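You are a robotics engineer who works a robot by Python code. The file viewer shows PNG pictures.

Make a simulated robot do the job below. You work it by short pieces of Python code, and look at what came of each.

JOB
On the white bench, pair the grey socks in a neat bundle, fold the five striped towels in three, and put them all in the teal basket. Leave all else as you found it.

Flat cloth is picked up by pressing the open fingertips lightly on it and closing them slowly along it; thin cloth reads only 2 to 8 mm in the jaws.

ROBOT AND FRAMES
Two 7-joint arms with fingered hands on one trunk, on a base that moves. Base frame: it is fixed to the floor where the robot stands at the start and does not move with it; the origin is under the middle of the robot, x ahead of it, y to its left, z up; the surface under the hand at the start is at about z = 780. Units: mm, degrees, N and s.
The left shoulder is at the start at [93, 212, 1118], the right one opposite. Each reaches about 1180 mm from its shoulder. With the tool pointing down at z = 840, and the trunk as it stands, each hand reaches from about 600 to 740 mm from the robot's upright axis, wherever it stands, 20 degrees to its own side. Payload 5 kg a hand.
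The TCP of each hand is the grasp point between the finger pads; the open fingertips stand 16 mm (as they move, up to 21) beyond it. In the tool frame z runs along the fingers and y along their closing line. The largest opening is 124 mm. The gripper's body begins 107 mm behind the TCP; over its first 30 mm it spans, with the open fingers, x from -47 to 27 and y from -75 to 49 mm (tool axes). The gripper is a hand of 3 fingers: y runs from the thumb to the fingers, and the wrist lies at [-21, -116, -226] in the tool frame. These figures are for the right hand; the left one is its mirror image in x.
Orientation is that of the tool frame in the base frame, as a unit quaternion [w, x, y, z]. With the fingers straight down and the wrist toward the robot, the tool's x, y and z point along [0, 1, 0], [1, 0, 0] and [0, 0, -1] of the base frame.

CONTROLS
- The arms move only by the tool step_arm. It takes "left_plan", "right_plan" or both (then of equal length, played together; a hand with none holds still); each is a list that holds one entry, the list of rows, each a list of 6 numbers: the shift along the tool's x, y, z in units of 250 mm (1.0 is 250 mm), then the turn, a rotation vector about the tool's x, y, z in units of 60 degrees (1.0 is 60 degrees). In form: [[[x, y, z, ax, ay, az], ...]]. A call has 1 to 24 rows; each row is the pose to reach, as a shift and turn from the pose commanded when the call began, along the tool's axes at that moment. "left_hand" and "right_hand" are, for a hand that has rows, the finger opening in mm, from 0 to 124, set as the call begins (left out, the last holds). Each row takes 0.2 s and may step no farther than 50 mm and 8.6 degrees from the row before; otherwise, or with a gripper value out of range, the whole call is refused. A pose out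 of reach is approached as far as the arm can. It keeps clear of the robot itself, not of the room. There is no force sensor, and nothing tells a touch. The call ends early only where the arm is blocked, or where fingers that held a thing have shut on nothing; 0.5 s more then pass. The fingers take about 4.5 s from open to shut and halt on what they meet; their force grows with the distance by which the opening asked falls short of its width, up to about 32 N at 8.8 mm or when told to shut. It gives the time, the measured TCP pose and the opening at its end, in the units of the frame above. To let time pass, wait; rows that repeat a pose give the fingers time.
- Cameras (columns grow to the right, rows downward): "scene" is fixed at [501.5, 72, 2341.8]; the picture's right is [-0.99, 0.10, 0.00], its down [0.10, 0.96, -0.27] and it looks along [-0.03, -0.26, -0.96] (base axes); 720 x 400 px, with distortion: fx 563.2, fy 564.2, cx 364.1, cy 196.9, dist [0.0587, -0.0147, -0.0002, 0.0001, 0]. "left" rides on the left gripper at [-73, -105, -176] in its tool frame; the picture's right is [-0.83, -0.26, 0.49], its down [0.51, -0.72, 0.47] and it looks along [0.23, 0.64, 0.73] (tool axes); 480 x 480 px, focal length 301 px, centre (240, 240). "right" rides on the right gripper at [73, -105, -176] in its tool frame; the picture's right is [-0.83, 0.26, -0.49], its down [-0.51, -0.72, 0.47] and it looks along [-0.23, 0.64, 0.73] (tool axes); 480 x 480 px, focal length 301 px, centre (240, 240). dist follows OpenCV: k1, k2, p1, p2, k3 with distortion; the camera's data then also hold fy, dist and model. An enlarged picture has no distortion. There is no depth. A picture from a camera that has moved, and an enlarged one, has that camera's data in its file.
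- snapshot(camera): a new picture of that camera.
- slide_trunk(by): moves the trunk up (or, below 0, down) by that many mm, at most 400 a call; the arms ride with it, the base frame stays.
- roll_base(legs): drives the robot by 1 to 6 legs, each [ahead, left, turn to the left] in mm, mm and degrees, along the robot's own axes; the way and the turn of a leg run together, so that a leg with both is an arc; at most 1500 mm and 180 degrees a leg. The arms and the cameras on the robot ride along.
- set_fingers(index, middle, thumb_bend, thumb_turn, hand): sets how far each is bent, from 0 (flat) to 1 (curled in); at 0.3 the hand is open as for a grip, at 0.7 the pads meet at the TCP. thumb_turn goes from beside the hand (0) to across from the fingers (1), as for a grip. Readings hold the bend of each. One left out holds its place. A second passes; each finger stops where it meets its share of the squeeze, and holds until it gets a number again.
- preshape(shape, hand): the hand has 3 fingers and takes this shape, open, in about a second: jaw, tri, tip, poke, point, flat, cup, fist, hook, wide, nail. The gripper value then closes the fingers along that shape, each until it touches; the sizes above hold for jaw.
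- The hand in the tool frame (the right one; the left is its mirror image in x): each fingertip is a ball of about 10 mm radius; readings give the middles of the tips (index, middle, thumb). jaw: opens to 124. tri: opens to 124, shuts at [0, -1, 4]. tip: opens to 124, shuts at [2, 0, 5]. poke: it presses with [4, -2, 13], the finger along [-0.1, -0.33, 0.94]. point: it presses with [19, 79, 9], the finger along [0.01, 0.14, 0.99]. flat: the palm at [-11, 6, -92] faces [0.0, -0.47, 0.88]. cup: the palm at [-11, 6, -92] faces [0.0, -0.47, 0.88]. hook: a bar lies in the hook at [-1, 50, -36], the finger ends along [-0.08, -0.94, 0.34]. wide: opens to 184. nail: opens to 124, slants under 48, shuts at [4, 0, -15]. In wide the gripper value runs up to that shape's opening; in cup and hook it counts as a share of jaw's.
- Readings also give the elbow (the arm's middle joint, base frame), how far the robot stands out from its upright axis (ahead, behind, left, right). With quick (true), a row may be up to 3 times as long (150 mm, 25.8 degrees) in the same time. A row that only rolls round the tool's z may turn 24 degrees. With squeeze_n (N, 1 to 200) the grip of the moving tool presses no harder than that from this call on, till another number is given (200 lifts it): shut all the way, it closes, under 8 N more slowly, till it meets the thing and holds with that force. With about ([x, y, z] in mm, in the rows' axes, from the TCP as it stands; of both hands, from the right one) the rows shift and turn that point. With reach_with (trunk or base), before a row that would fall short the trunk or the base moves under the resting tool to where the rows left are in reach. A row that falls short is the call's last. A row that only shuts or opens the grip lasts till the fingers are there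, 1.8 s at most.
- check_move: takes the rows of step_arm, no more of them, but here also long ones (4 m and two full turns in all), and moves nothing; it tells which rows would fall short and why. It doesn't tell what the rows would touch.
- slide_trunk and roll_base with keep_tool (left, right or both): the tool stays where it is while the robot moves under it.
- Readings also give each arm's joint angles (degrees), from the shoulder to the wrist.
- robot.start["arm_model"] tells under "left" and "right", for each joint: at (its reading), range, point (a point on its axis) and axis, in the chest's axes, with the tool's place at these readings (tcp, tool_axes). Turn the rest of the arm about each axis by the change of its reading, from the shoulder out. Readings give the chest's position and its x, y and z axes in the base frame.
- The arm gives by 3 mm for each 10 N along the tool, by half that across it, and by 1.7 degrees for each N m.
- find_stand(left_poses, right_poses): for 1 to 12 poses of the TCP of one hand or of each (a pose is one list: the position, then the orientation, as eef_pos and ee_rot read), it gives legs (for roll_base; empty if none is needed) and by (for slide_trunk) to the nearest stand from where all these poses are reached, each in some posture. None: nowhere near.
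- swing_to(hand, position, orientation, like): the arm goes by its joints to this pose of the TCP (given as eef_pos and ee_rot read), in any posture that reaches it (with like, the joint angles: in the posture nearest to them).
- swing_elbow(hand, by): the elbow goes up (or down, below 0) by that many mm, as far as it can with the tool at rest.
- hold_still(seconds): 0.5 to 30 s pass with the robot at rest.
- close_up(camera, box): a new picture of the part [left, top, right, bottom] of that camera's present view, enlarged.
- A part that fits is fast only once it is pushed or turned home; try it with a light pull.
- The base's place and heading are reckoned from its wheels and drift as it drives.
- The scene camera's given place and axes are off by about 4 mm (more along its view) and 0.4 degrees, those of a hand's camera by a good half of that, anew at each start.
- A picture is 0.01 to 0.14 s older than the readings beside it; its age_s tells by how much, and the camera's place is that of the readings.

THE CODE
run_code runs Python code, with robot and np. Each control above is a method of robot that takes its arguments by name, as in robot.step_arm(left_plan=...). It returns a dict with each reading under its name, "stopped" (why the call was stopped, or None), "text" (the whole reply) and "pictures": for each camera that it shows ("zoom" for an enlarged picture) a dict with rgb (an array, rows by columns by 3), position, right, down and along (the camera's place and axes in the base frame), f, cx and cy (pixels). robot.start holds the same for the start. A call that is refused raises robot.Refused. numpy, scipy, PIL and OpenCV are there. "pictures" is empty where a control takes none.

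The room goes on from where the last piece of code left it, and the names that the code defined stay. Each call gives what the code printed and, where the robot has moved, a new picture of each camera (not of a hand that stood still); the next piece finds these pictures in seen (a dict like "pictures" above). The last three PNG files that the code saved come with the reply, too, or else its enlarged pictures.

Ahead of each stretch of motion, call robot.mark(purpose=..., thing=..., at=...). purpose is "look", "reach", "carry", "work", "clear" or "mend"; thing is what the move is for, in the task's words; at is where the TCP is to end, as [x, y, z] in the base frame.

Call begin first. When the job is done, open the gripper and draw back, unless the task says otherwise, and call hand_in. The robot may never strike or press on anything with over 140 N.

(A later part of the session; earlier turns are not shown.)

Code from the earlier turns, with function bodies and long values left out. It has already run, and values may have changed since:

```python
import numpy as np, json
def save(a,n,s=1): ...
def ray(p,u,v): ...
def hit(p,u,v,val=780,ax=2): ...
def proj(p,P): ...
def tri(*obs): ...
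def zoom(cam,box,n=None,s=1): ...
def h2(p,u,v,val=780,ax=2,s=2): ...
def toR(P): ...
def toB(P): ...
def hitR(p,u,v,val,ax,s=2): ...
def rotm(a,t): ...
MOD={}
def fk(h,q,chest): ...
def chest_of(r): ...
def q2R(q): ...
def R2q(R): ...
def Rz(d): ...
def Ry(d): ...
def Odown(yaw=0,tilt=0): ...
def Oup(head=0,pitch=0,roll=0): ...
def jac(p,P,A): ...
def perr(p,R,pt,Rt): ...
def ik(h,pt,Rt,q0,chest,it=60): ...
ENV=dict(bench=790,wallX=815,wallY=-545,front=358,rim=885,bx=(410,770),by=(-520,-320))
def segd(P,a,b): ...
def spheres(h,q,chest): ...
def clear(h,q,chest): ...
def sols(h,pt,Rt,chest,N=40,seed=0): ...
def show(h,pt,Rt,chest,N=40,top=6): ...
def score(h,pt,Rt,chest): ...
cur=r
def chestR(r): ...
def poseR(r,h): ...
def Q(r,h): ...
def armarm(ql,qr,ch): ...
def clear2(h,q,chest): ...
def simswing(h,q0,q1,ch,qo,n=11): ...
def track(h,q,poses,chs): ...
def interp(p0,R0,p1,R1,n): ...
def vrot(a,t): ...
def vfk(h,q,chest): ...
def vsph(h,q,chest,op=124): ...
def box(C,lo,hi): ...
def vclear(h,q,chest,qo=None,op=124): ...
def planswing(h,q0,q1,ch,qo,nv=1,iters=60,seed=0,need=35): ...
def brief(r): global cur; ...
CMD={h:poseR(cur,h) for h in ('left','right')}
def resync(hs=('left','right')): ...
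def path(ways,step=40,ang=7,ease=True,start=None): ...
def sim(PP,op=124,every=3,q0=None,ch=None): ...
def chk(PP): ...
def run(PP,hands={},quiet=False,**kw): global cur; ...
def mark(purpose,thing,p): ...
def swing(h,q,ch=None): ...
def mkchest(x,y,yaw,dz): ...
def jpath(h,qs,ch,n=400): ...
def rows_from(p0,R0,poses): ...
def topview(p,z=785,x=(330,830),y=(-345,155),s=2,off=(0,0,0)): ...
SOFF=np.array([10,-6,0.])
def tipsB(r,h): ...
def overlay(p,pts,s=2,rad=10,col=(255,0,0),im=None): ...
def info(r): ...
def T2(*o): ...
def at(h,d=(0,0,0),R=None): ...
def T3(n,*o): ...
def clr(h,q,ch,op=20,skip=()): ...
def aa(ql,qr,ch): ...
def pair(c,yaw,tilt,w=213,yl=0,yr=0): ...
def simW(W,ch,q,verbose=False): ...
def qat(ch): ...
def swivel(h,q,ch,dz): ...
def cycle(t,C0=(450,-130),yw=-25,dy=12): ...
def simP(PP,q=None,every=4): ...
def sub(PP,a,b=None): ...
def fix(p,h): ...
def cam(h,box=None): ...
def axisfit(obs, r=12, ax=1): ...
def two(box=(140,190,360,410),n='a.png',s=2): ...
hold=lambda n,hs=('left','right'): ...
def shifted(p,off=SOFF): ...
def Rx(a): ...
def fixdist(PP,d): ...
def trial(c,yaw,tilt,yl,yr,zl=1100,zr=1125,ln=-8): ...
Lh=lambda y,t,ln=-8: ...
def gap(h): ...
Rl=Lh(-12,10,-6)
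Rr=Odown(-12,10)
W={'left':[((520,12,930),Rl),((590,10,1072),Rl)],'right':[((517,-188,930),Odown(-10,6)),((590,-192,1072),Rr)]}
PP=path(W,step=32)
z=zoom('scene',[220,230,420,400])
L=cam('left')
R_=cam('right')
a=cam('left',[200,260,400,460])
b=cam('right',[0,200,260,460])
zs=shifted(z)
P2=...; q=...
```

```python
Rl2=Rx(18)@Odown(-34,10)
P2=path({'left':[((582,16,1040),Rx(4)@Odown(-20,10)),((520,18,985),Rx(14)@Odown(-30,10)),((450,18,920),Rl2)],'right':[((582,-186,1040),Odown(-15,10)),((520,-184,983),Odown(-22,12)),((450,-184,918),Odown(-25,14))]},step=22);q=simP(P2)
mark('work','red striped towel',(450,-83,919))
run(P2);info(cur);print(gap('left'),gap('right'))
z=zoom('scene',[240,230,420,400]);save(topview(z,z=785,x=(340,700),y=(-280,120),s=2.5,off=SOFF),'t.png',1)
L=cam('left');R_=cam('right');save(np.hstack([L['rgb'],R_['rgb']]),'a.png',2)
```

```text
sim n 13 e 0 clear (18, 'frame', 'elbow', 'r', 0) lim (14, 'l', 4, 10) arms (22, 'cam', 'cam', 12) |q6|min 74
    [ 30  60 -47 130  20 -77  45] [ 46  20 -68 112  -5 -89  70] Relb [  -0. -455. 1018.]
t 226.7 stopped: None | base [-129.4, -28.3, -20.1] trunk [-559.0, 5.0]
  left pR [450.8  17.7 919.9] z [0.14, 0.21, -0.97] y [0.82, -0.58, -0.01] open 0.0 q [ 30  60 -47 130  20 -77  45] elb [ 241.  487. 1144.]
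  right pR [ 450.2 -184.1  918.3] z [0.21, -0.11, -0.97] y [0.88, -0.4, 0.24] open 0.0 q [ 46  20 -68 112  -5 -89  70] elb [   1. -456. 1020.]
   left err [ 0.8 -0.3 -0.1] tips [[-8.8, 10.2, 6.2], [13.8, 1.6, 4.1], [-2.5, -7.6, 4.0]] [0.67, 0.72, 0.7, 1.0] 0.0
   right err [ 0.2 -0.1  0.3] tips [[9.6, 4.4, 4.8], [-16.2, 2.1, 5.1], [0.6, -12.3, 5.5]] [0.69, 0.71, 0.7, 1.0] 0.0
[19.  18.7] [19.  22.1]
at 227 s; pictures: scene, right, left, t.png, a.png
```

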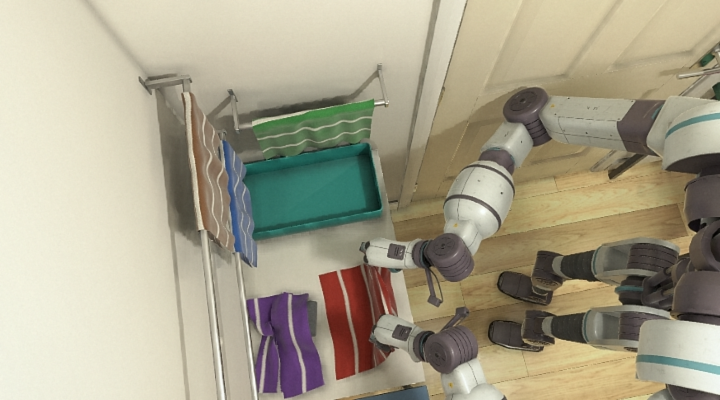

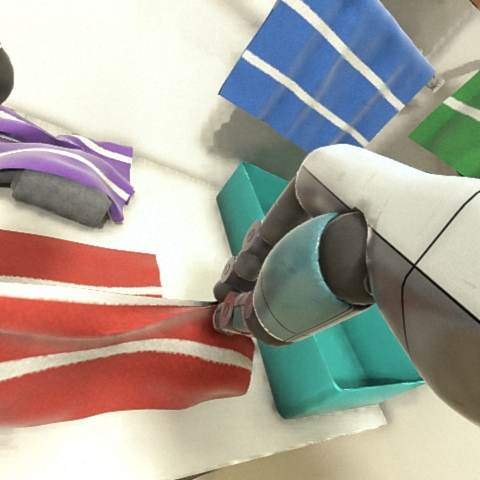

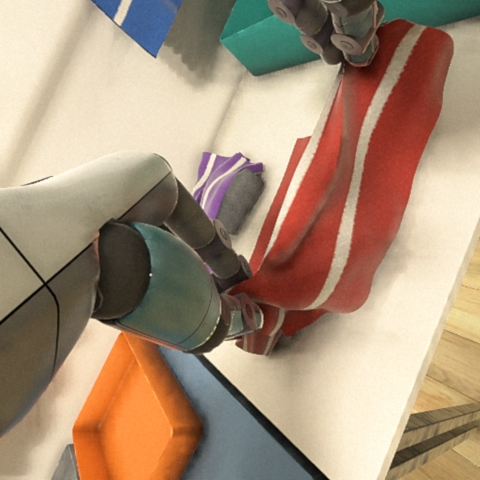

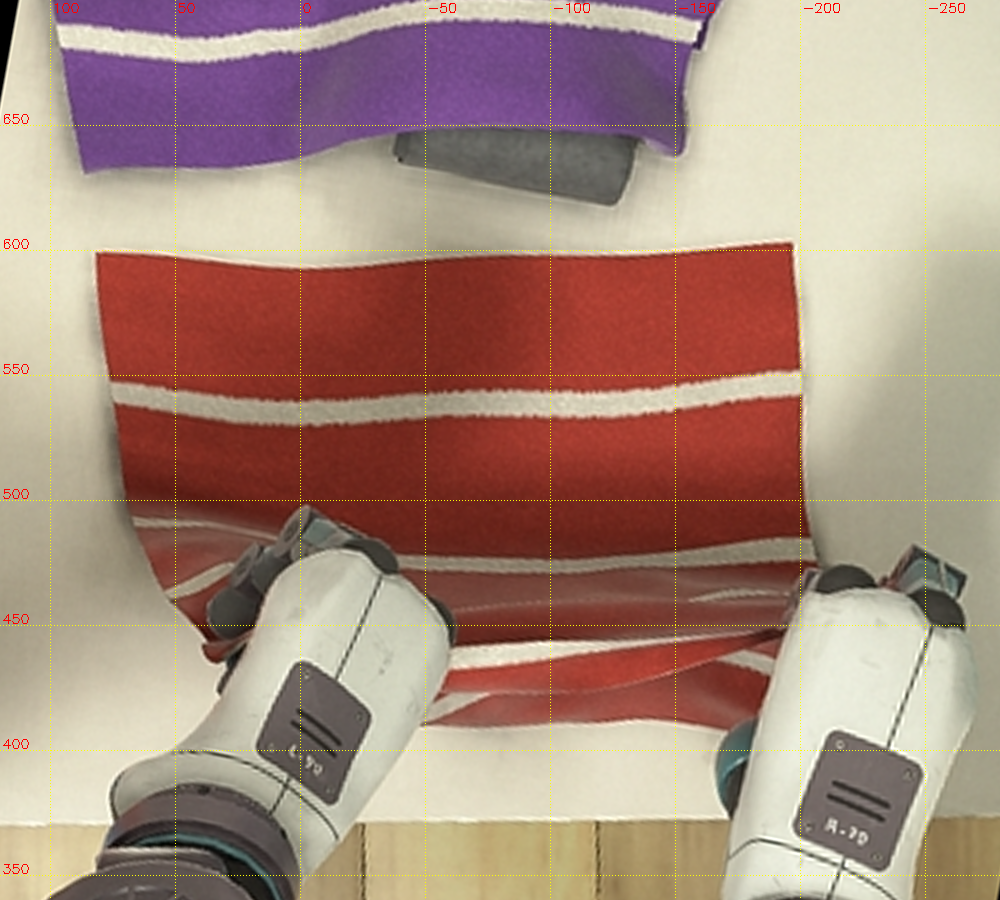

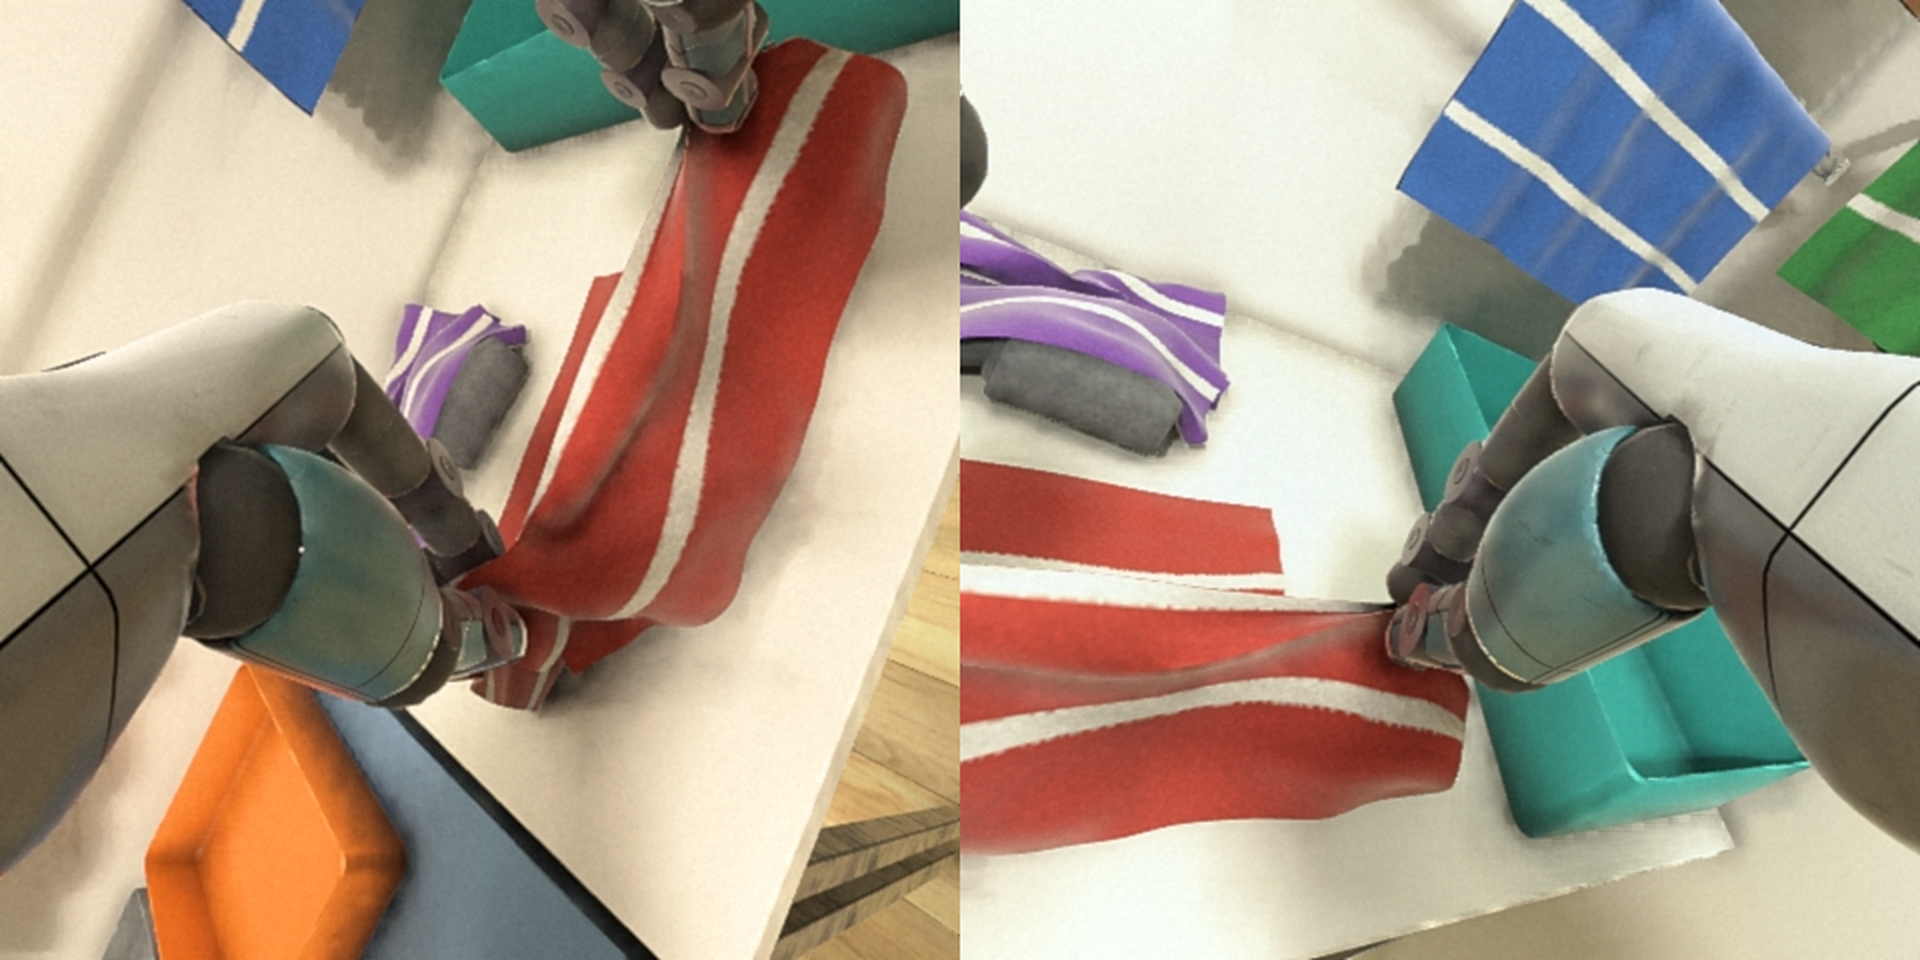

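```python
print(hitR(R_,1270-960,510,780,2),hitR(R_,1282-960,580,780,2))
P3=path({'left':[((490,27,902),Rx(17)@Odown(-32,9)),((545,37,855),Rx(14)@Odown(-28,8)),((587,42,808),Rx(10)@Odown(-24,6))],'right':[((490,-178,900),Odown(-22,12)),((545,-169,852),Odown(-16,8)),((589,-164,804),Odown(-12,5))]},step=20);simP(P3)
mark('work','red striped towel',(588,-61,806))
run(P3);info(cur)
z=zoom('scene',[240,230,420,400]);save(topview(z,z=790,x=(340,700),y=(-280,120),s=2.5,off=SOFF),'t.png',1)
L=cam('left');R_=cam('right');save(np.hstack([L['rgb'],R_['rgb']]),'a.png',2)
```

```text
[ 595.8 -185.8  780. ] [ 544.4 -190.6  780. ]
sim n 12 e 0 clear (24, 'wallY', 'elbow', 'r', 0) lim (14, 'l', 4, 0) arms (22, 'cam', 'cam', 0) |q6|min 60
    [ 30  54 -45 105  19 -60  46] [ 52   9 -69  79  10 -64  56] Relb [  82. -398. 1044.]
t 229.9 stopped: None | base [-129.4, -28.3, -20.1] trunk [-559.0, 5.0]
  left pR [587.   41.8 808.4] z [0.1, 0.13, -0.99] y [0.91, -0.42, 0.03] open 0.0 q [ 30  54 -45 105  19 -59  46] elb [ 241.  453. 1105.]
  right pR [ 588.8 -163.5  806.1] z [0.09, -0.02, -1.0] y [0.97, -0.21, 0.09] open 0.0 q [ 53   9 -69  79  10 -64  56] elb [  82. -398. 1043.]
   left err [-0.  -0.2  0.4] tips [[-8.8, 10.2, 6.2], [13.8, 1.6, 4.1], [-2.5, -7.6, 4.0]] [0.67, 0.72, 0.7, 1.0] 0.0
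   right err [-0.2  0.5  2.1] tips [[9.4, 4.9, 5.1], [-16.2, 2.1, 5.1], [0.6, -12.3, 5.5]] [0.69, 0.71, 0.7, 1.0] 0.0
at 230 s; pictures: scene, right, left, t.png, a.png
```

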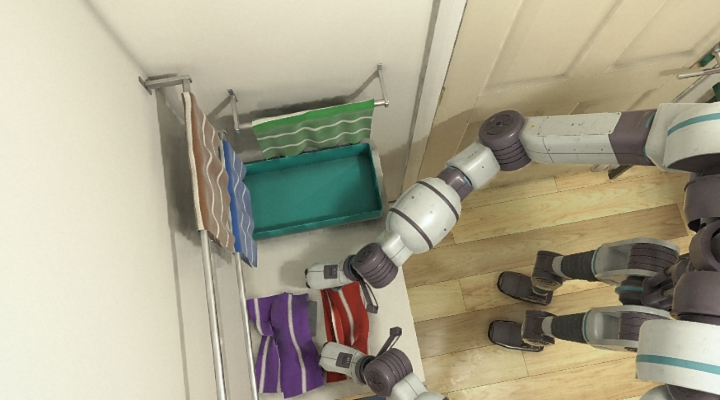

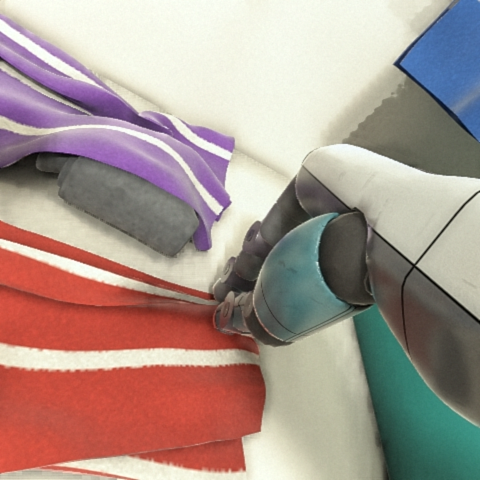

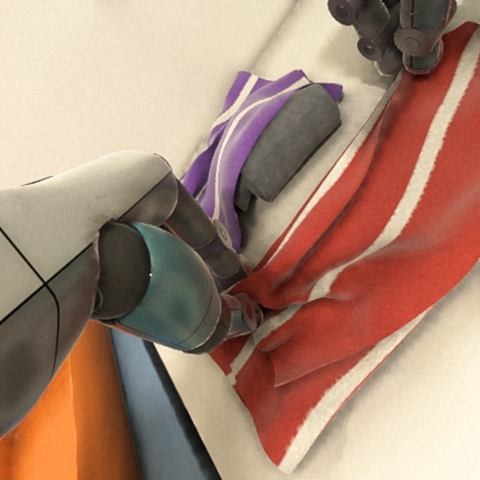

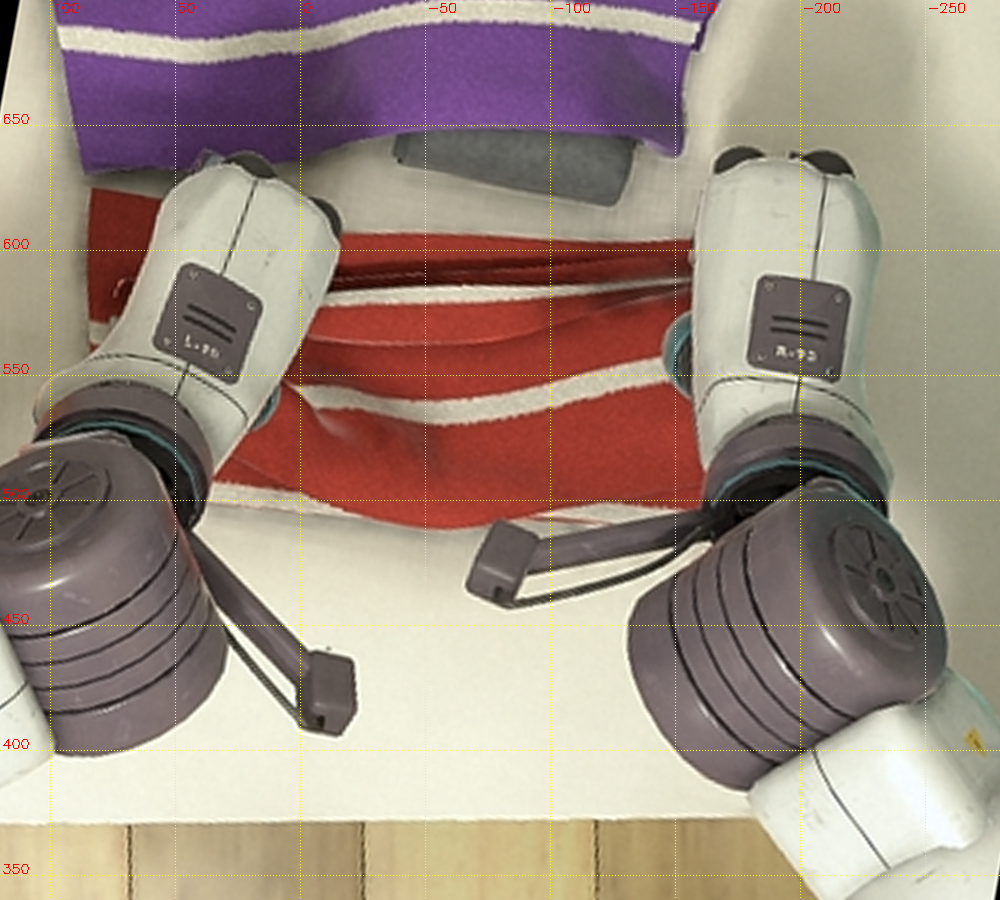

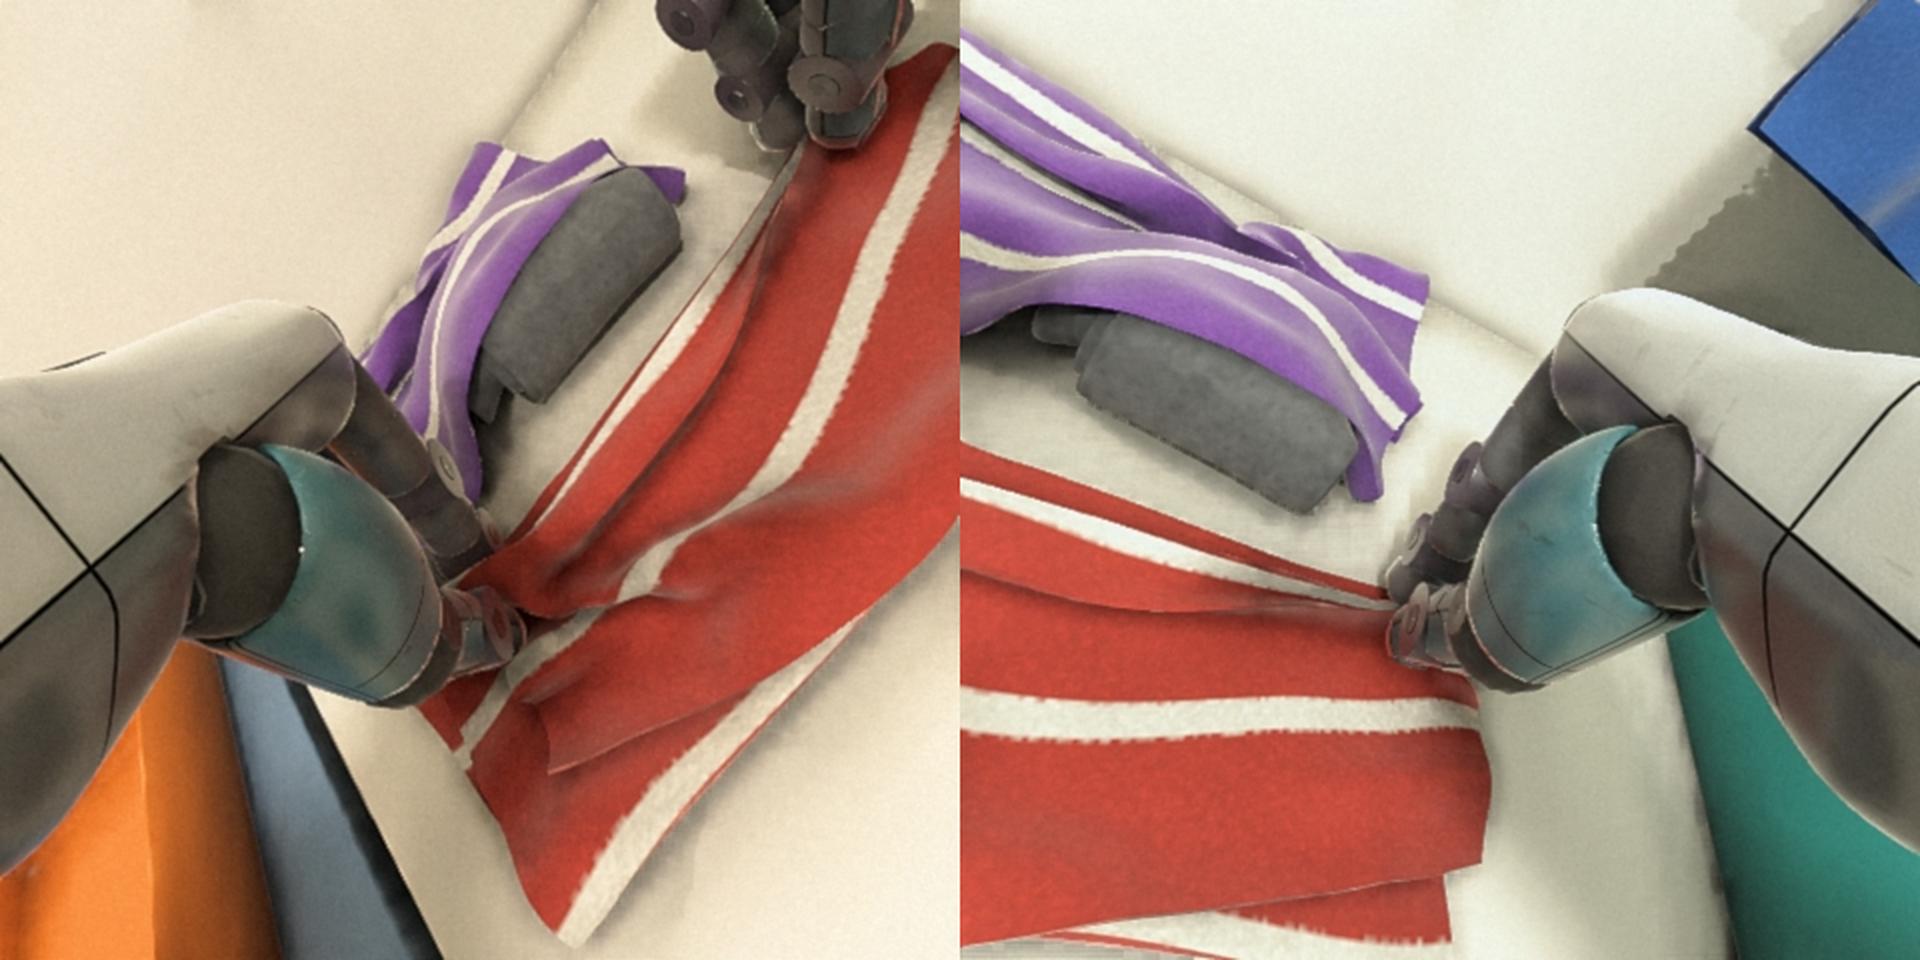

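```python
mark('clear','red striped towel',(500,-58,860))
D=[(1,0,2),(4,0,3),(7,0,5),(10,0,8),(12,0,13),(12,0,22)]
P1={h:[at(h,d) for d in D] for h in CMD}
st={h:P1[h][-1] for h in P1}
P2=path({'left':[((585,46,858),Odown(-18,6)),((500,50,862),Odown(-8,6))],'right':[((585,-163,856),Odown(-10,5)),((500,-160,858),Odown(-6,6))]},step=25,start=st)
PP={h:P1[h]+P2[h] for h in P1};simP(PP)
run(PP,hands={'left':56,'right':56});info(cur)
z=zoom('scene',[240,230,420,400]);save(topview(z,z=790,x=(400,700),y=(-260,140),s=3,off=SOFF),'t.png',1)
L=cam('left');R_=cam('right');save(np.hstack([L['rgb'],R_['rgb']]),'a.png',2)
```

```text
sim n 14 e 0 clear (19, 'wallY', 'elbow', 'r', 13) lim (22, 'l', 4, 13) arms (28, 'cam', 'cam', 13) |q6|min 57
    [ 18  58 -37 122  10 -70  71] [ 50  19 -70  99  12 -70  55] Relb [  29. -459. 1040.]
t 233.3 stopped: None | base [-129.3, -28.3, -20.1] trunk [-559.0, 5.0]
  left pR [500.2  50.  861. ] z [0.11, -0.01, -0.99] y [0.98, -0.14, 0.11] open 53.5 q [ 18  58 -37 122  10 -70  71] elb [ 194.  498. 1112.]
  right pR [ 500.1 -160.6  858. ] z [0.1, -0.01, -0.99] y [0.99, -0.11, 0.1] open 54.3 q [ 50  19 -70  99  12 -71  55] elb [  29. -460. 1041.]
   left err [ 0.2  0.  -1. ] tips [[-8.5, 37.0, 5.5], [15.8, 38.7, 4.9], [-0.2, -38.3, 3.9]] [0.52, 0.52, 0.53, 1.0] 53.5
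   right err [ 0.1 -0.6  0. ] tips [[9.5, 37.7, 4.3], [-15.9, 38.1, 5.5], [-0.3, -38.4, 4.3]] [0.52, 0.52, 0.52, 1.0] 54.3
at 233 s; pictures: scene, right, left, t.png, a.png
```

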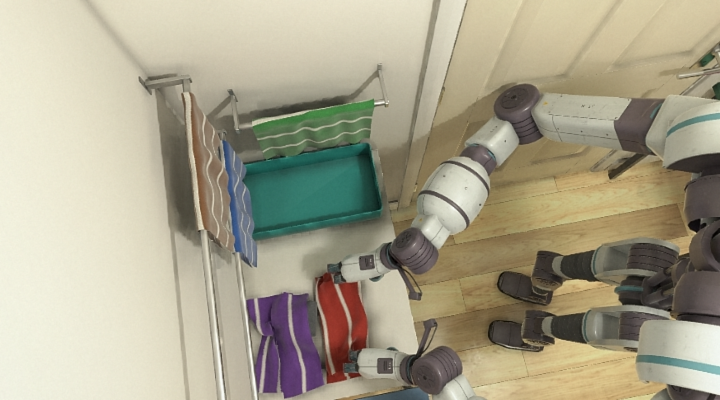

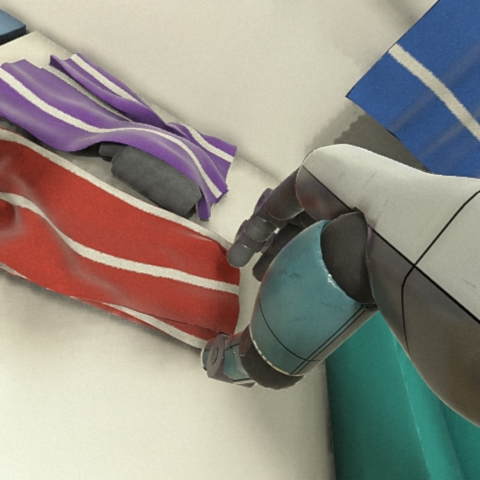

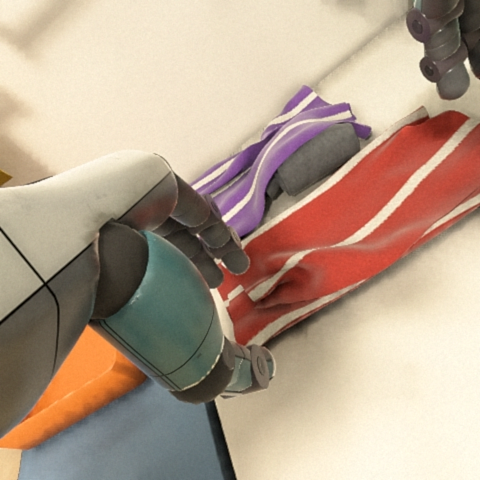

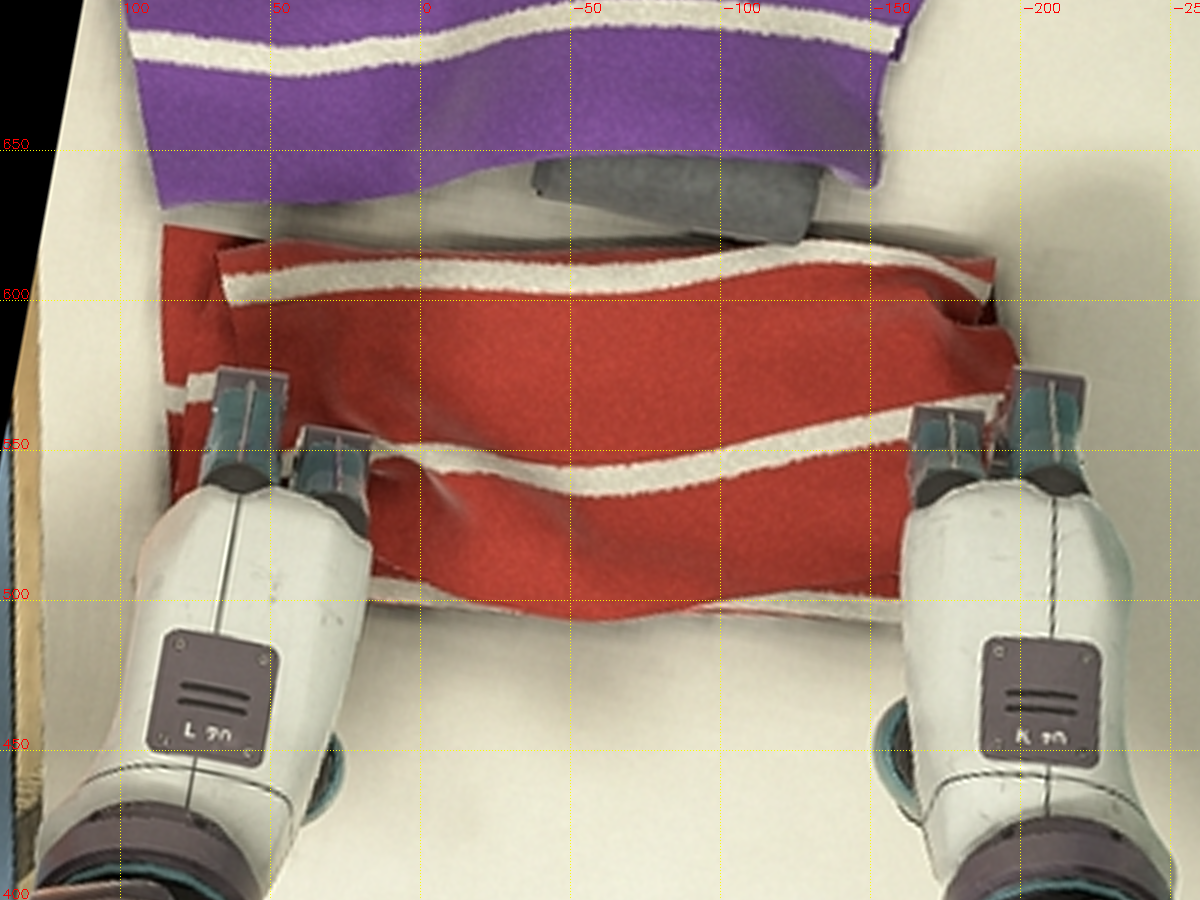

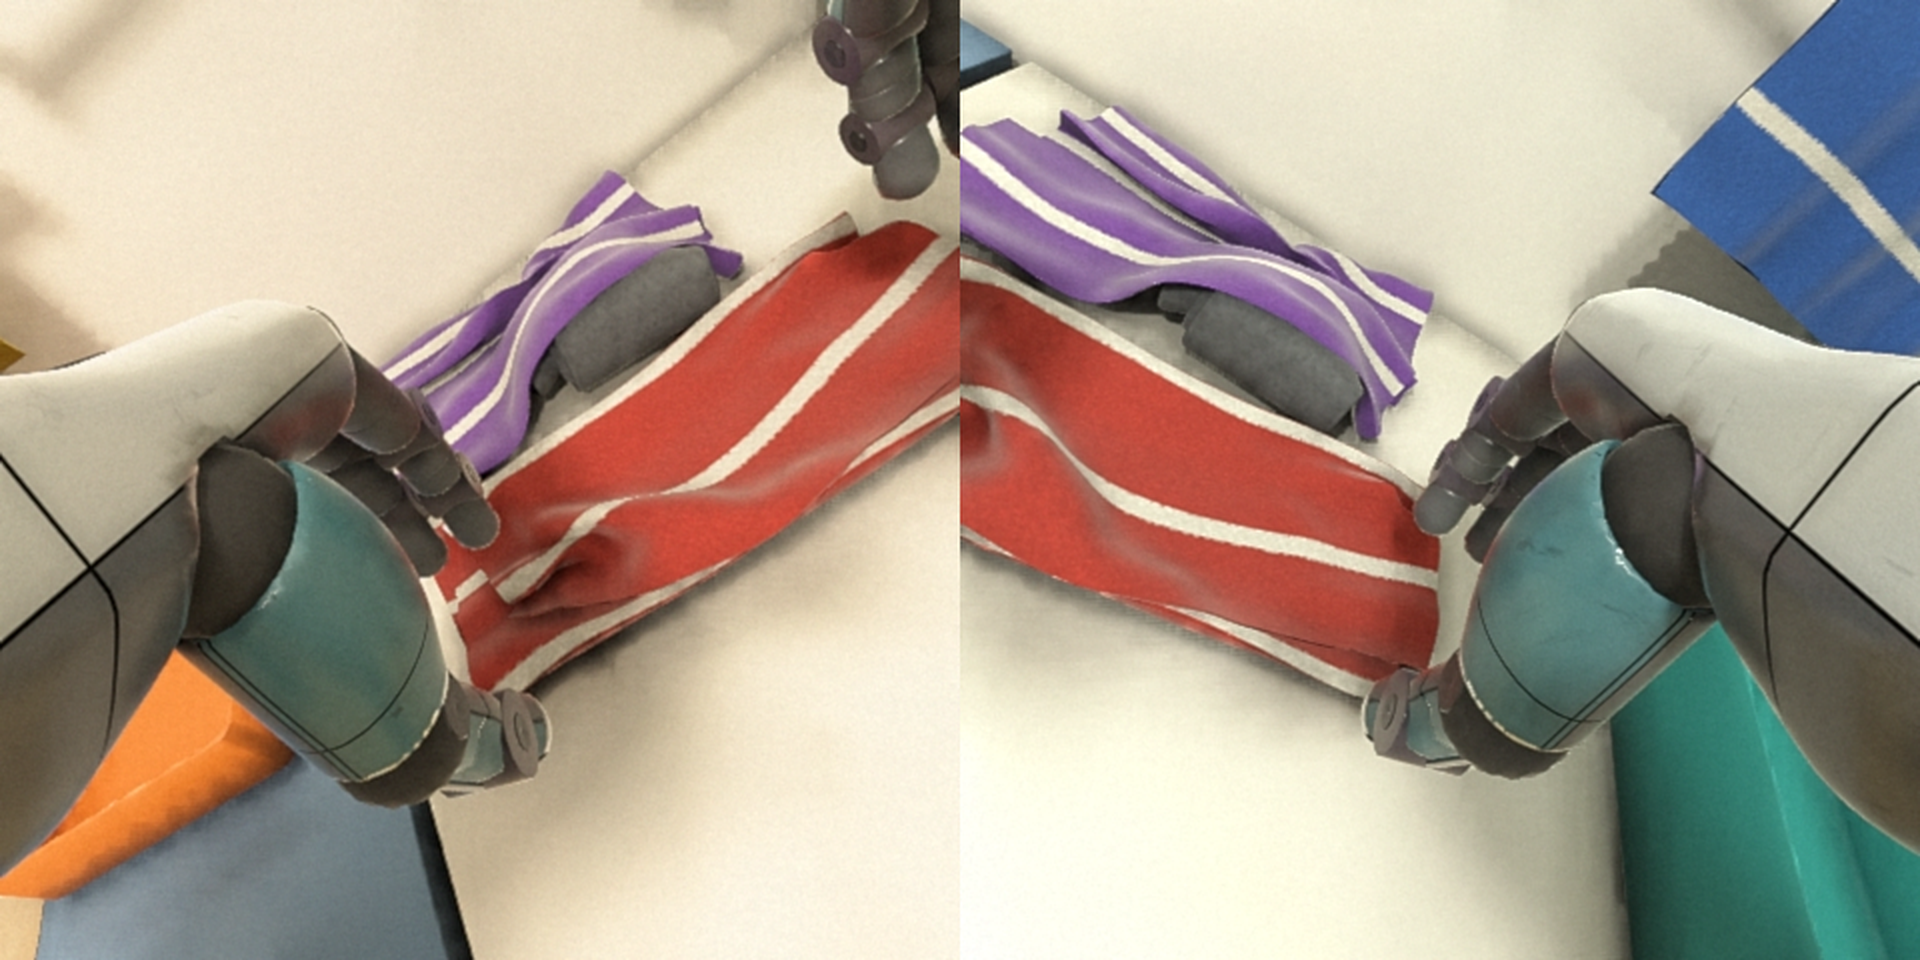

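```python
print('R edge',hitR(R_,1355-960,698,787,2),hitR(R_,1290-960,668,787,2),'R Acorner',hitR(R_,1435-960,672,793,2),hitR(R_,1437-960,580,793,2))
print('L edge',hitR(L,545,680,790,2),hitR(L,600,643,790,2),'L A',hitR(L,510,615,797,2),hitR(L,498,590,798,2),hitR(L,487,572,793,2))
def pairL(c,yaw,tilt,w,dy=0,ln=5,dzr=-4):
    c=np.array(c,float);e=Rz(yaw)@np.array([0,w/2,0])
    return (c+e,Rz(yaw)@Rx(-ln)@Odown(dy,tilt)),(c-e+[0,0,dzr],Rz(yaw)@Rx(ln)@Odown(dy,tilt))
def ways(*prs): return {'left':[p[0] for p in prs],'right':[p[1] for p in prs]}
def last(PP): return {h:PP[h][-1] for h in PP}
for dy in (0,12):
    P0=path(ways(pairL((535,-65,800),0,5,195,-4)));q=simP(P0)
    P1=path(ways(pairL((540,-80,930),-5,10,195,0),pairL((535,-230,1000),-50,18,195,dy),pairL((548,-400,990),-88,26,195,dy),pairL((548,-475,905),-90,28,195,dy)),start=last(P0),step=35);q=simP(P1,q)
    P2=path(ways(pairL((548,-470,885),-90,22,195,dy),pairL((548,-392,806),-90,-6,195,dy)),start=last(P1),step=20);q=simP(P2,q)
```

```text
R edge [ 487.2 -165.3  787. ] [ 489.8 -135.1  787. ] R Acorner [ 508.4 -198.   793. ] [ 555.6 -192.3  793. ]
L edge [502.8  58.2 790. ] [502.5  29.  790. ] L A [536.4  57.8 797. ] [551.8  57.5 798. ] [569.6  60.  793. ]
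sim n 2 e 0 clear (25, 'wallY', 'elbow', 'r', 0) lim (27, 'l', 4, 0) arms (31, 'cam', 'cam', 0) |q6|min 57
    [ 18  52 -37 112   8 -63  73] [ 50  17 -70  88  16 -57  52] Relb [  35. -444. 1034.]
sim n 23 e 0 clear (-2, 'wallY', 'elbow', 'r', 4) lim (0, 'r', 6, 14) arms (23, 'cam', 'cam', 14) |q6|min 37
    [ 65   6 -48  34 106 -49 -73] [  35    8  -38   88  -45 -106   87] Relb [ -10. -358.  964.]
sim n 9 e 3 clear (10, 'basket', 'h3', 'r', 8) lim (7, 'l', 4, 6) arms (25, 'cam', 'cam', 0) |q6|min 49
    [ 74  -3 -65  12  92 -59 -63] [  30    2  -24   88  -21 -101   85] Relb [ -24. -301.  942.]
sim n 2 e 0 clear (25, 'wallY', 'elbow', 'r', 0) lim (27, 'l', 4, 0) arms (31, 'cam', 'cam', 0) |q6|min 57
    [ 18  52 -37 112   8 -63  73] [ 50  17 -70  88  16 -57  52] Relb [  35. -444. 1034.]
sim n 22 e 0 clear (-25, 'wallY', 'elbow', 'r', 9) lim (0, 'r', 6, 16) arms (26, 'cam', 'cam', 6) |q6|min 34
    [ 62  12 -54  50  95 -34 -50] [  42   21  -54   94  -28 -105   93] Relb [ -28. -460. 1007.]
sim n 9 e 0 clear (12, 'basket', 'h3', 'r', 8) lim (10, 'r', 6, 0) arms (35, 'cam', 'cam', 0) |q6|min 34
    [ 71   4 -69  29  84 -53 -39] [ 36  16 -42  91  -2 -98  90] Relb [ -36. -415.  977.]
at 233 s; pictures: none, as the robot has not moved
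```

```python
import time
def simS(PP,q,ch,stride=2):
    q=dict(q);n=len(PP['left']);wc=999;wl=999;wa=999;we=0;ws=999
    for i in sorted(set(list(range(0,n,stride))+[n-1])):
        for h in PP:
            q[h],e=ik(h,*PP[h][i],q[h],ch,15);we=max(we,e);lo,hi=MOD[h]['rng'].T;wl=min(wl,np.minimum(q[h]-lo,hi-q[h]).min());wc=min(wc,clr(h,q[h],ch)[0]);ws=min(ws,abs(q[h][5]))
        wa=min(wa,aa(q['left'],q['right'],ch)[0])
    return q,dict(c=wc,l=round(wl),a=wa,e=round(we),s=round(ws))
def pr2(c,yaw,tl,tr,yl,yr,w=195,ll=5,lr=5,dzr=-4):
    c=np.array(c,float);e=Rz(yaw)@np.array([0,w/2,0])
    return (c+e,Rz(yaw)@Rx(-ll)@Odown(yl,tl)),(c-e+[0,0,dzr],Rz(yaw)@Rx(lr)@Odown(yr,tr))
ch=chestR(cur);q0={h:Q(cur,h) for h in CMD}
P0=path(ways(pr2((535,-65,800),0,5,5,-4,-4)));qg,_=simS(P0,q0,ch)
def carry(x,start):
    yl,yr,trm,tro,xm,lr,tend,ll=x
    return path(ways(pr2((550,-90,930),-10,10,12,-4,-8),pr2((xm,-240,995),-50,20,trm,yl*.7,yr*.3,lr=(5+lr)/2,ll=(5+ll)/2),pr2((552,-400,985),-86,28,tro,yl,yr,lr=lr,ll=ll),pr2((548,-475,905),-90,28,tro,yl,yr,lr=lr,ll=ll),pr2((548,-392,806),-90,tend,tend,yl,yr,lr=lr,ll=ll)),start=start,step=40)
t=time.time()
for sw in (0,-30):
  qq=dict(qg)
  if sw: qq['right']=swivel('right',qg['right'],ch,sw)
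  for x in [(12,6,28,36,570,5,-4,5),(15,8,30,40,580,-5,-4,12),(18,12,30,38,580,-5,-4,12),(12,0,30,40,570,-8,-4,14),(12,6,30,40,590,12,-4,0)]:
    q,s=simS(carry(x,last(P0)),qq,ch);print(sw,x,s,np.round(q['left']),np.round(q['right']))
print(time.time()-t)
```

```text
0 (12, 6, 28, 36, 570, 5, -4, 5) {'c': 11, 'l': 0, 'a': 15, 'e': 0, 's': 29} [ 71.   7. -73.  32.  89. -50. -39.] [  34.   11.  -37.   89.  -10. -101.   91.]
0 (15, 8, 30, 40, 580, -5, -4, 12) {'c': 12, 'l': 0, 'a': 16, 'e': 2, 's': 33} [ 74.  -3. -64.   9.  92. -57. -49.] [  37.    7.  -35.   83.  -11. -106.   82.]
0 (18, 12, 30, 38, 580, -5, -4, 12) {'c': 13, 'l': 0, 'a': 15, 'e': 0, 's': 32} [ 72.   1. -66.  19.  88. -55. -40.] [  40.   13.  -43.   84.   -2. -105.   85.]
0 (12, 0, 30, 40, 570, -8, -4, 14) {'c': 9, 'l': 0, 'a': 2, 'e': 26, 's': 35} [ 71.   4. -68.  24.  93. -58. -44.] [  35.   -2.  -24.   78.  -26. -108.   78.]
0 (12, 6, 30, 40, 590, 12, -4, 0) {'c': 1, 'l': 0, 'a': 17, 'e': 0, 's': 26} [ 72.  10. -79.  40.  86. -45. -32.] [ 34.  17. -43.  93.  -6. -96. 100.]
-30 (12, 6, 28, 36, 570, 5, -4, 5) {'c': 11, 'l': 2, 'a': 15, 'e': 0, 's': 29} [ 71.   7. -73.  32.  89. -50. -39.] [  32.    9.  -34.   89.  -14. -100.   88.]
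-30 (15, 8, 30, 40, 580, -5, -4, 12) {'c': 12, 'l': 1, 'a': 16, 'e': 2, 's': 33} [ 74.  -3. -64.   9.  92. -57. -49.] [  36.    7.  -34.   83.  -13. -106.   81.]
-30 (18, 12, 30, 38, 580, -5, -4, 12) {'c': 13, 'l': 4, 'a': 15, 'e': 0, 's': 32} [ 72.   1. -66.  19.  88. -55. -40.] [  36.    8.  -35.   84.  -11. -104.   79.]
-30 (12, 0, 30, 40, 570, -8, -4, 14) {'c': 9, 'l': 0, 'a': 2, 'e': 26, 's': 35} [ 71.   4. -68.  24.  93. -58. -44.] [  35.   -2.  -25.   78.  -25. -108.   78.]
-30 (12, 6, 30, 40, 590, 12, -4, 0) {'c': 1, 'l': 7, 'a': 17, 'e': 0, 's': 26} [ 72.  10. -79.  40.  86. -45. -32.] [ 29.  11. -33.  93. -14. -94.  92.]
0.7612414360046387
at 233 s; pictures: none, as the robot has not moved
```

```python
print(ENV)
EXTRA={'green':((398,-482,1048),(660,-445,1248)),'blue':((722,-478,948),(765,-208,1135)),'brown':((722,-478,1195),(765,-208,1400))}
clr0=clr
def clr(h,q,ch,op=20,skip=()):
    b=clr0(h,q,ch,op,[s for s in skip if s not in EXTRA]);C,r,n,p=vsph(h,q[None],ch,None);C=C[0]
    for k,(lo,hi) in EXTRA.items():
        if k in skip: continue
        d=box(C,lo,hi)-r;i=d.argmin();b=min(b,(round(float(d[i])),k,n[i]))
    return b
```

```text
{'bench': 780, 'wallX': 813, 'wallY': -543, 'front': 365, 'rim': 872, 'bx': (398, 778), 'by': (-515, -328)}
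at 233 s; pictures: none, as the robot has not moved
```

```python
ENV['by']=(-508,-321)
def prx(v,w):  # v: cx,cy,cz,yaw,tl,tr,yl,yr,ll,lr
    return pr2(v[:3],v[3],v[4],v[5],v[6],v[7],w,v[8],v[9])
def optimise(V0,SD,LO,HI,w,start,q,ch,iters=500,seed=0,step=40,skip=()):
    rng=np.random.default_rng(seed)
    def cost(V):
        PP=path(ways(*[prx(v,w) for v in V]),start=start,step=step);qq=dict(q);c=0;m=[999,999,999,0]
        for i in sorted(set(list(range(1,len(PP['left']),2))+[len(PP['left'])-1])):
            for h in PP:
                qq[h],e=ik(h,*PP[h][i],qq[h],ch,15);lo,hi=MOD[h]['rng'].T;l=np.minimum(qq[h]-lo,hi-qq[h]).min();cl=clr(h,qq[h],ch,skip=skip)[0]
                c+=max(0,25-cl)**2+3*max(0,12-l)**2+10*e+max(0,25-qq[h][3])**2+max(0,20-abs(qq[h][5]))**2;m=[min(m[0],cl),min(m[1],l),m[2],max(m[3],e)]
            a=aa(qq['left'],qq['right'],ch)[0];c+=2*max(0,24-a)**2;m[2]=min(m[2],a)
        return c+.03*np.sum(((V-V0)*(SD>0))[:,3:]**2)+.003*np.sum((V-V0)[:,:3]**2),np.round(m),qq
    V=V0.copy();best=cost(V)
    for k in range(iters):
        V2=np.clip(V+SD*rng.normal(size=V.shape)*(rng.random(V.shape)<.25),LO,HI);c=cost(V2)
        if c[0]<best[0]: V,best=V2,c
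    print(round(best[0]),best[1],np.round(best[2]['left']),np.round(best[2]['right']));return np.round(V)
V0=np.array([[555,-85,925,-8,12,14,-4,-8,5,5],[575,-235,990,-48,22,30,8,2,5,5],[552,-385,985,-85,28,36,12,8,5,5],[550,-478,885,-90,28,30,12,8,5,5],[550,-404,806,-90,2,2,12,8,5,5]],float)
SD=np.array([[10,10,0,4,4,4,4,4,3,3],[12,12,0,5,4,4,4,4,3,3],[5,5,0,3,4,4,4,4,3,3],[0,0,0,0,3,3,3,3,3,3],[0,0,0,0,2,2,3,3,3,3]],float)
LO=V0-np.array([[30,40,0,20,10,10,20,20,20,20],[50,40,0,20,20,20,25,25,20,20],[10,15,0,5,20,20,20,20,20,20],[0,0,0,0,10,10,16,16,15,15],[0,0,0,0,5,5,16,16,15,15]])
HI=V0+np.array([[30,40,0,8,20,20,20,20,20,20],[50,40,0,20,20,20,25,25,20,20],[30,15,0,15,20,20,15,20,20,20],[0,0,0,0,15,15,10,12,10,10],[0,0,0,0,6,6,8,12,6,6]])
t=time.time()
for sw in (0,-40):
    qq=dict(qg)
    if sw: qq['right']=swivel('right',qg['right'],ch,sw)
    V=optimise(V0,SD,LO,HI,195,last(P0),qq,ch,350);print(V);globals()['V%d'%abs(sw)+'c']=V
    simP(path(ways(*[prx(v,195) for v in V]),start=last(P0)),qq)
print(time.time()-t)
```

```text
693 [13. 11. 23.  0.] [ 77.  11. -97.  43.  97. -34. -22.] [  37.   11.  -40.   85.  -13. -102.   82.]
[[ 557.  -84.  925.  -21.    2.   25.   -9.   -5.    2.    5.]
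 [ 587. -251.  990.  -50.   30.   46.    6.    3.    4.   10.]
 [ 552. -377.  985.  -80.   33.   41.    2.   11.    1.   21.]
 [ 550. -478.  885.  -90.   25.   28.   13.    8.    7.    4.]
 [ 550. -404.  806.  -90.   -2.    3.   18.   13.   -0.   -4.]]
sim n 25 e 0 clear (2, 'green', 'h3', 'l', 18) lim (11, 'r', 6, 16) arms (26, 'cam', 'cam', 24) |q6|min 13
    [ 76  11 -94  42  95 -36 -22] [  37   11  -41   85  -13 -102   82] Relb [ -11. -382.  973.]
678 [11. 11. 25.  0.] [ 75.   9. -89.  38.  94. -40. -26.] [  31.    4.  -30.   86.  -26. -100.   82.]
[[ 554.  -85.  925.    0.   13.   12.  -10.   -8.    1.   12.]
 [ 552. -242.  990.  -41.   21.   27.    9.    8.    4.    6.]
 [ 552. -376.  985.  -85.   35.   36.    9.    8.    8.   14.]
 [ 550. -478.  885.  -90.   26.   31.   10.    6.    2.    8.]
 [ 550. -404.  806.  -90.   -3.    3.   18.    6.    2.    1.]]
sim n 26 e 0 clear (8, 'green', 'h3', 'l', 18) lim (11, 'r', 6, 16) arms (23, 'cam', 'cam', 20) |q6|min 19
    [ 74   9 -87  38  92 -41 -25] [  31    4  -30   86  -26 -100   82] Relb [ -21. -318.  947.]
49.132328748703
at 233 s; pictures: none, as the robot has not moved
```

```python
RL=Rx(-3)@Odown(-8,5);RR=Rx(3)@Odown(-6,5)
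gl=np.array((521,31,800.));gr=np.array((508,-164,795.))
PP=path({'left':[(gl+[-2,2,28],RL),(gl+[0,0,8],RL),(gl,RL)],'right':[(gr+[-1,0,28],RR),(gr+[0,0,8],RR),(gr,RR)]},step=14);simP(PP)
mark('reach','folded red towel',(gl+gr)/2)
run(PP,hands={'left':48,'right':48});info(cur);print(toR(tipsB(cur,'left')),toR(tipsB(cur,'right')))
a,b=two((150,180,380,410))
```

```text
sim n 8 e 0 clear (18, 'wallY', 'elbow', 'r', 0) lim (22, 'l', 4, 0) arms (26, 'cam', 'cam', 1) |q6|min 62
    [ 18  53 -39 113   8 -63  71] [ 48  18 -70  92  12 -62  55] Relb [  18. -449. 1026.]
t 235.4 stopped: None | base [-129.4, -28.3, -20.1] trunk [-559.0, 5.0]
  left pR [520.2  31.2 803.4] z [0.08, -0.06, -0.99] y [0.99, -0.14, 0.09] open 48.4 q [ 18  53 -39 114   9 -63  70] elb [ 193.  472. 1081.]
  right pR [ 506.9 -164.   795.7] z [0.09, 0.04, -1.0] y [0.99, -0.11, 0.08] open 48.6 q [ 48  18 -70  92  12 -62  54] elb [  17. -448. 1024.]
   left err [-0.8  0.2  3.4] tips [[-8.2, 32.6, 4.9], [15.5, 34.0, 4.4], [0.2, -33.8, 3.4]] [0.55, 0.55, 0.54, 1.0] 48.4
   right err [-1.1  0.   0.7] tips [[8.0, 33.7, 4.6], [-16.4, 33.8, 5.3], [-0.2, -35.9, 3.9]] [0.54, 0.55, 0.54, 1.0] 48.6
[[551.5  18.2 801.8]
 [556.3  41.5 801.2]
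 [487.1  35.9 797.1]] [[ 541.5 -159.4  794.3]
 [ 539.2 -183.6  792.4]
 [ 471.6 -160.2  788.8]]
at 235 s; pictures: scene, right, left, a.png
```

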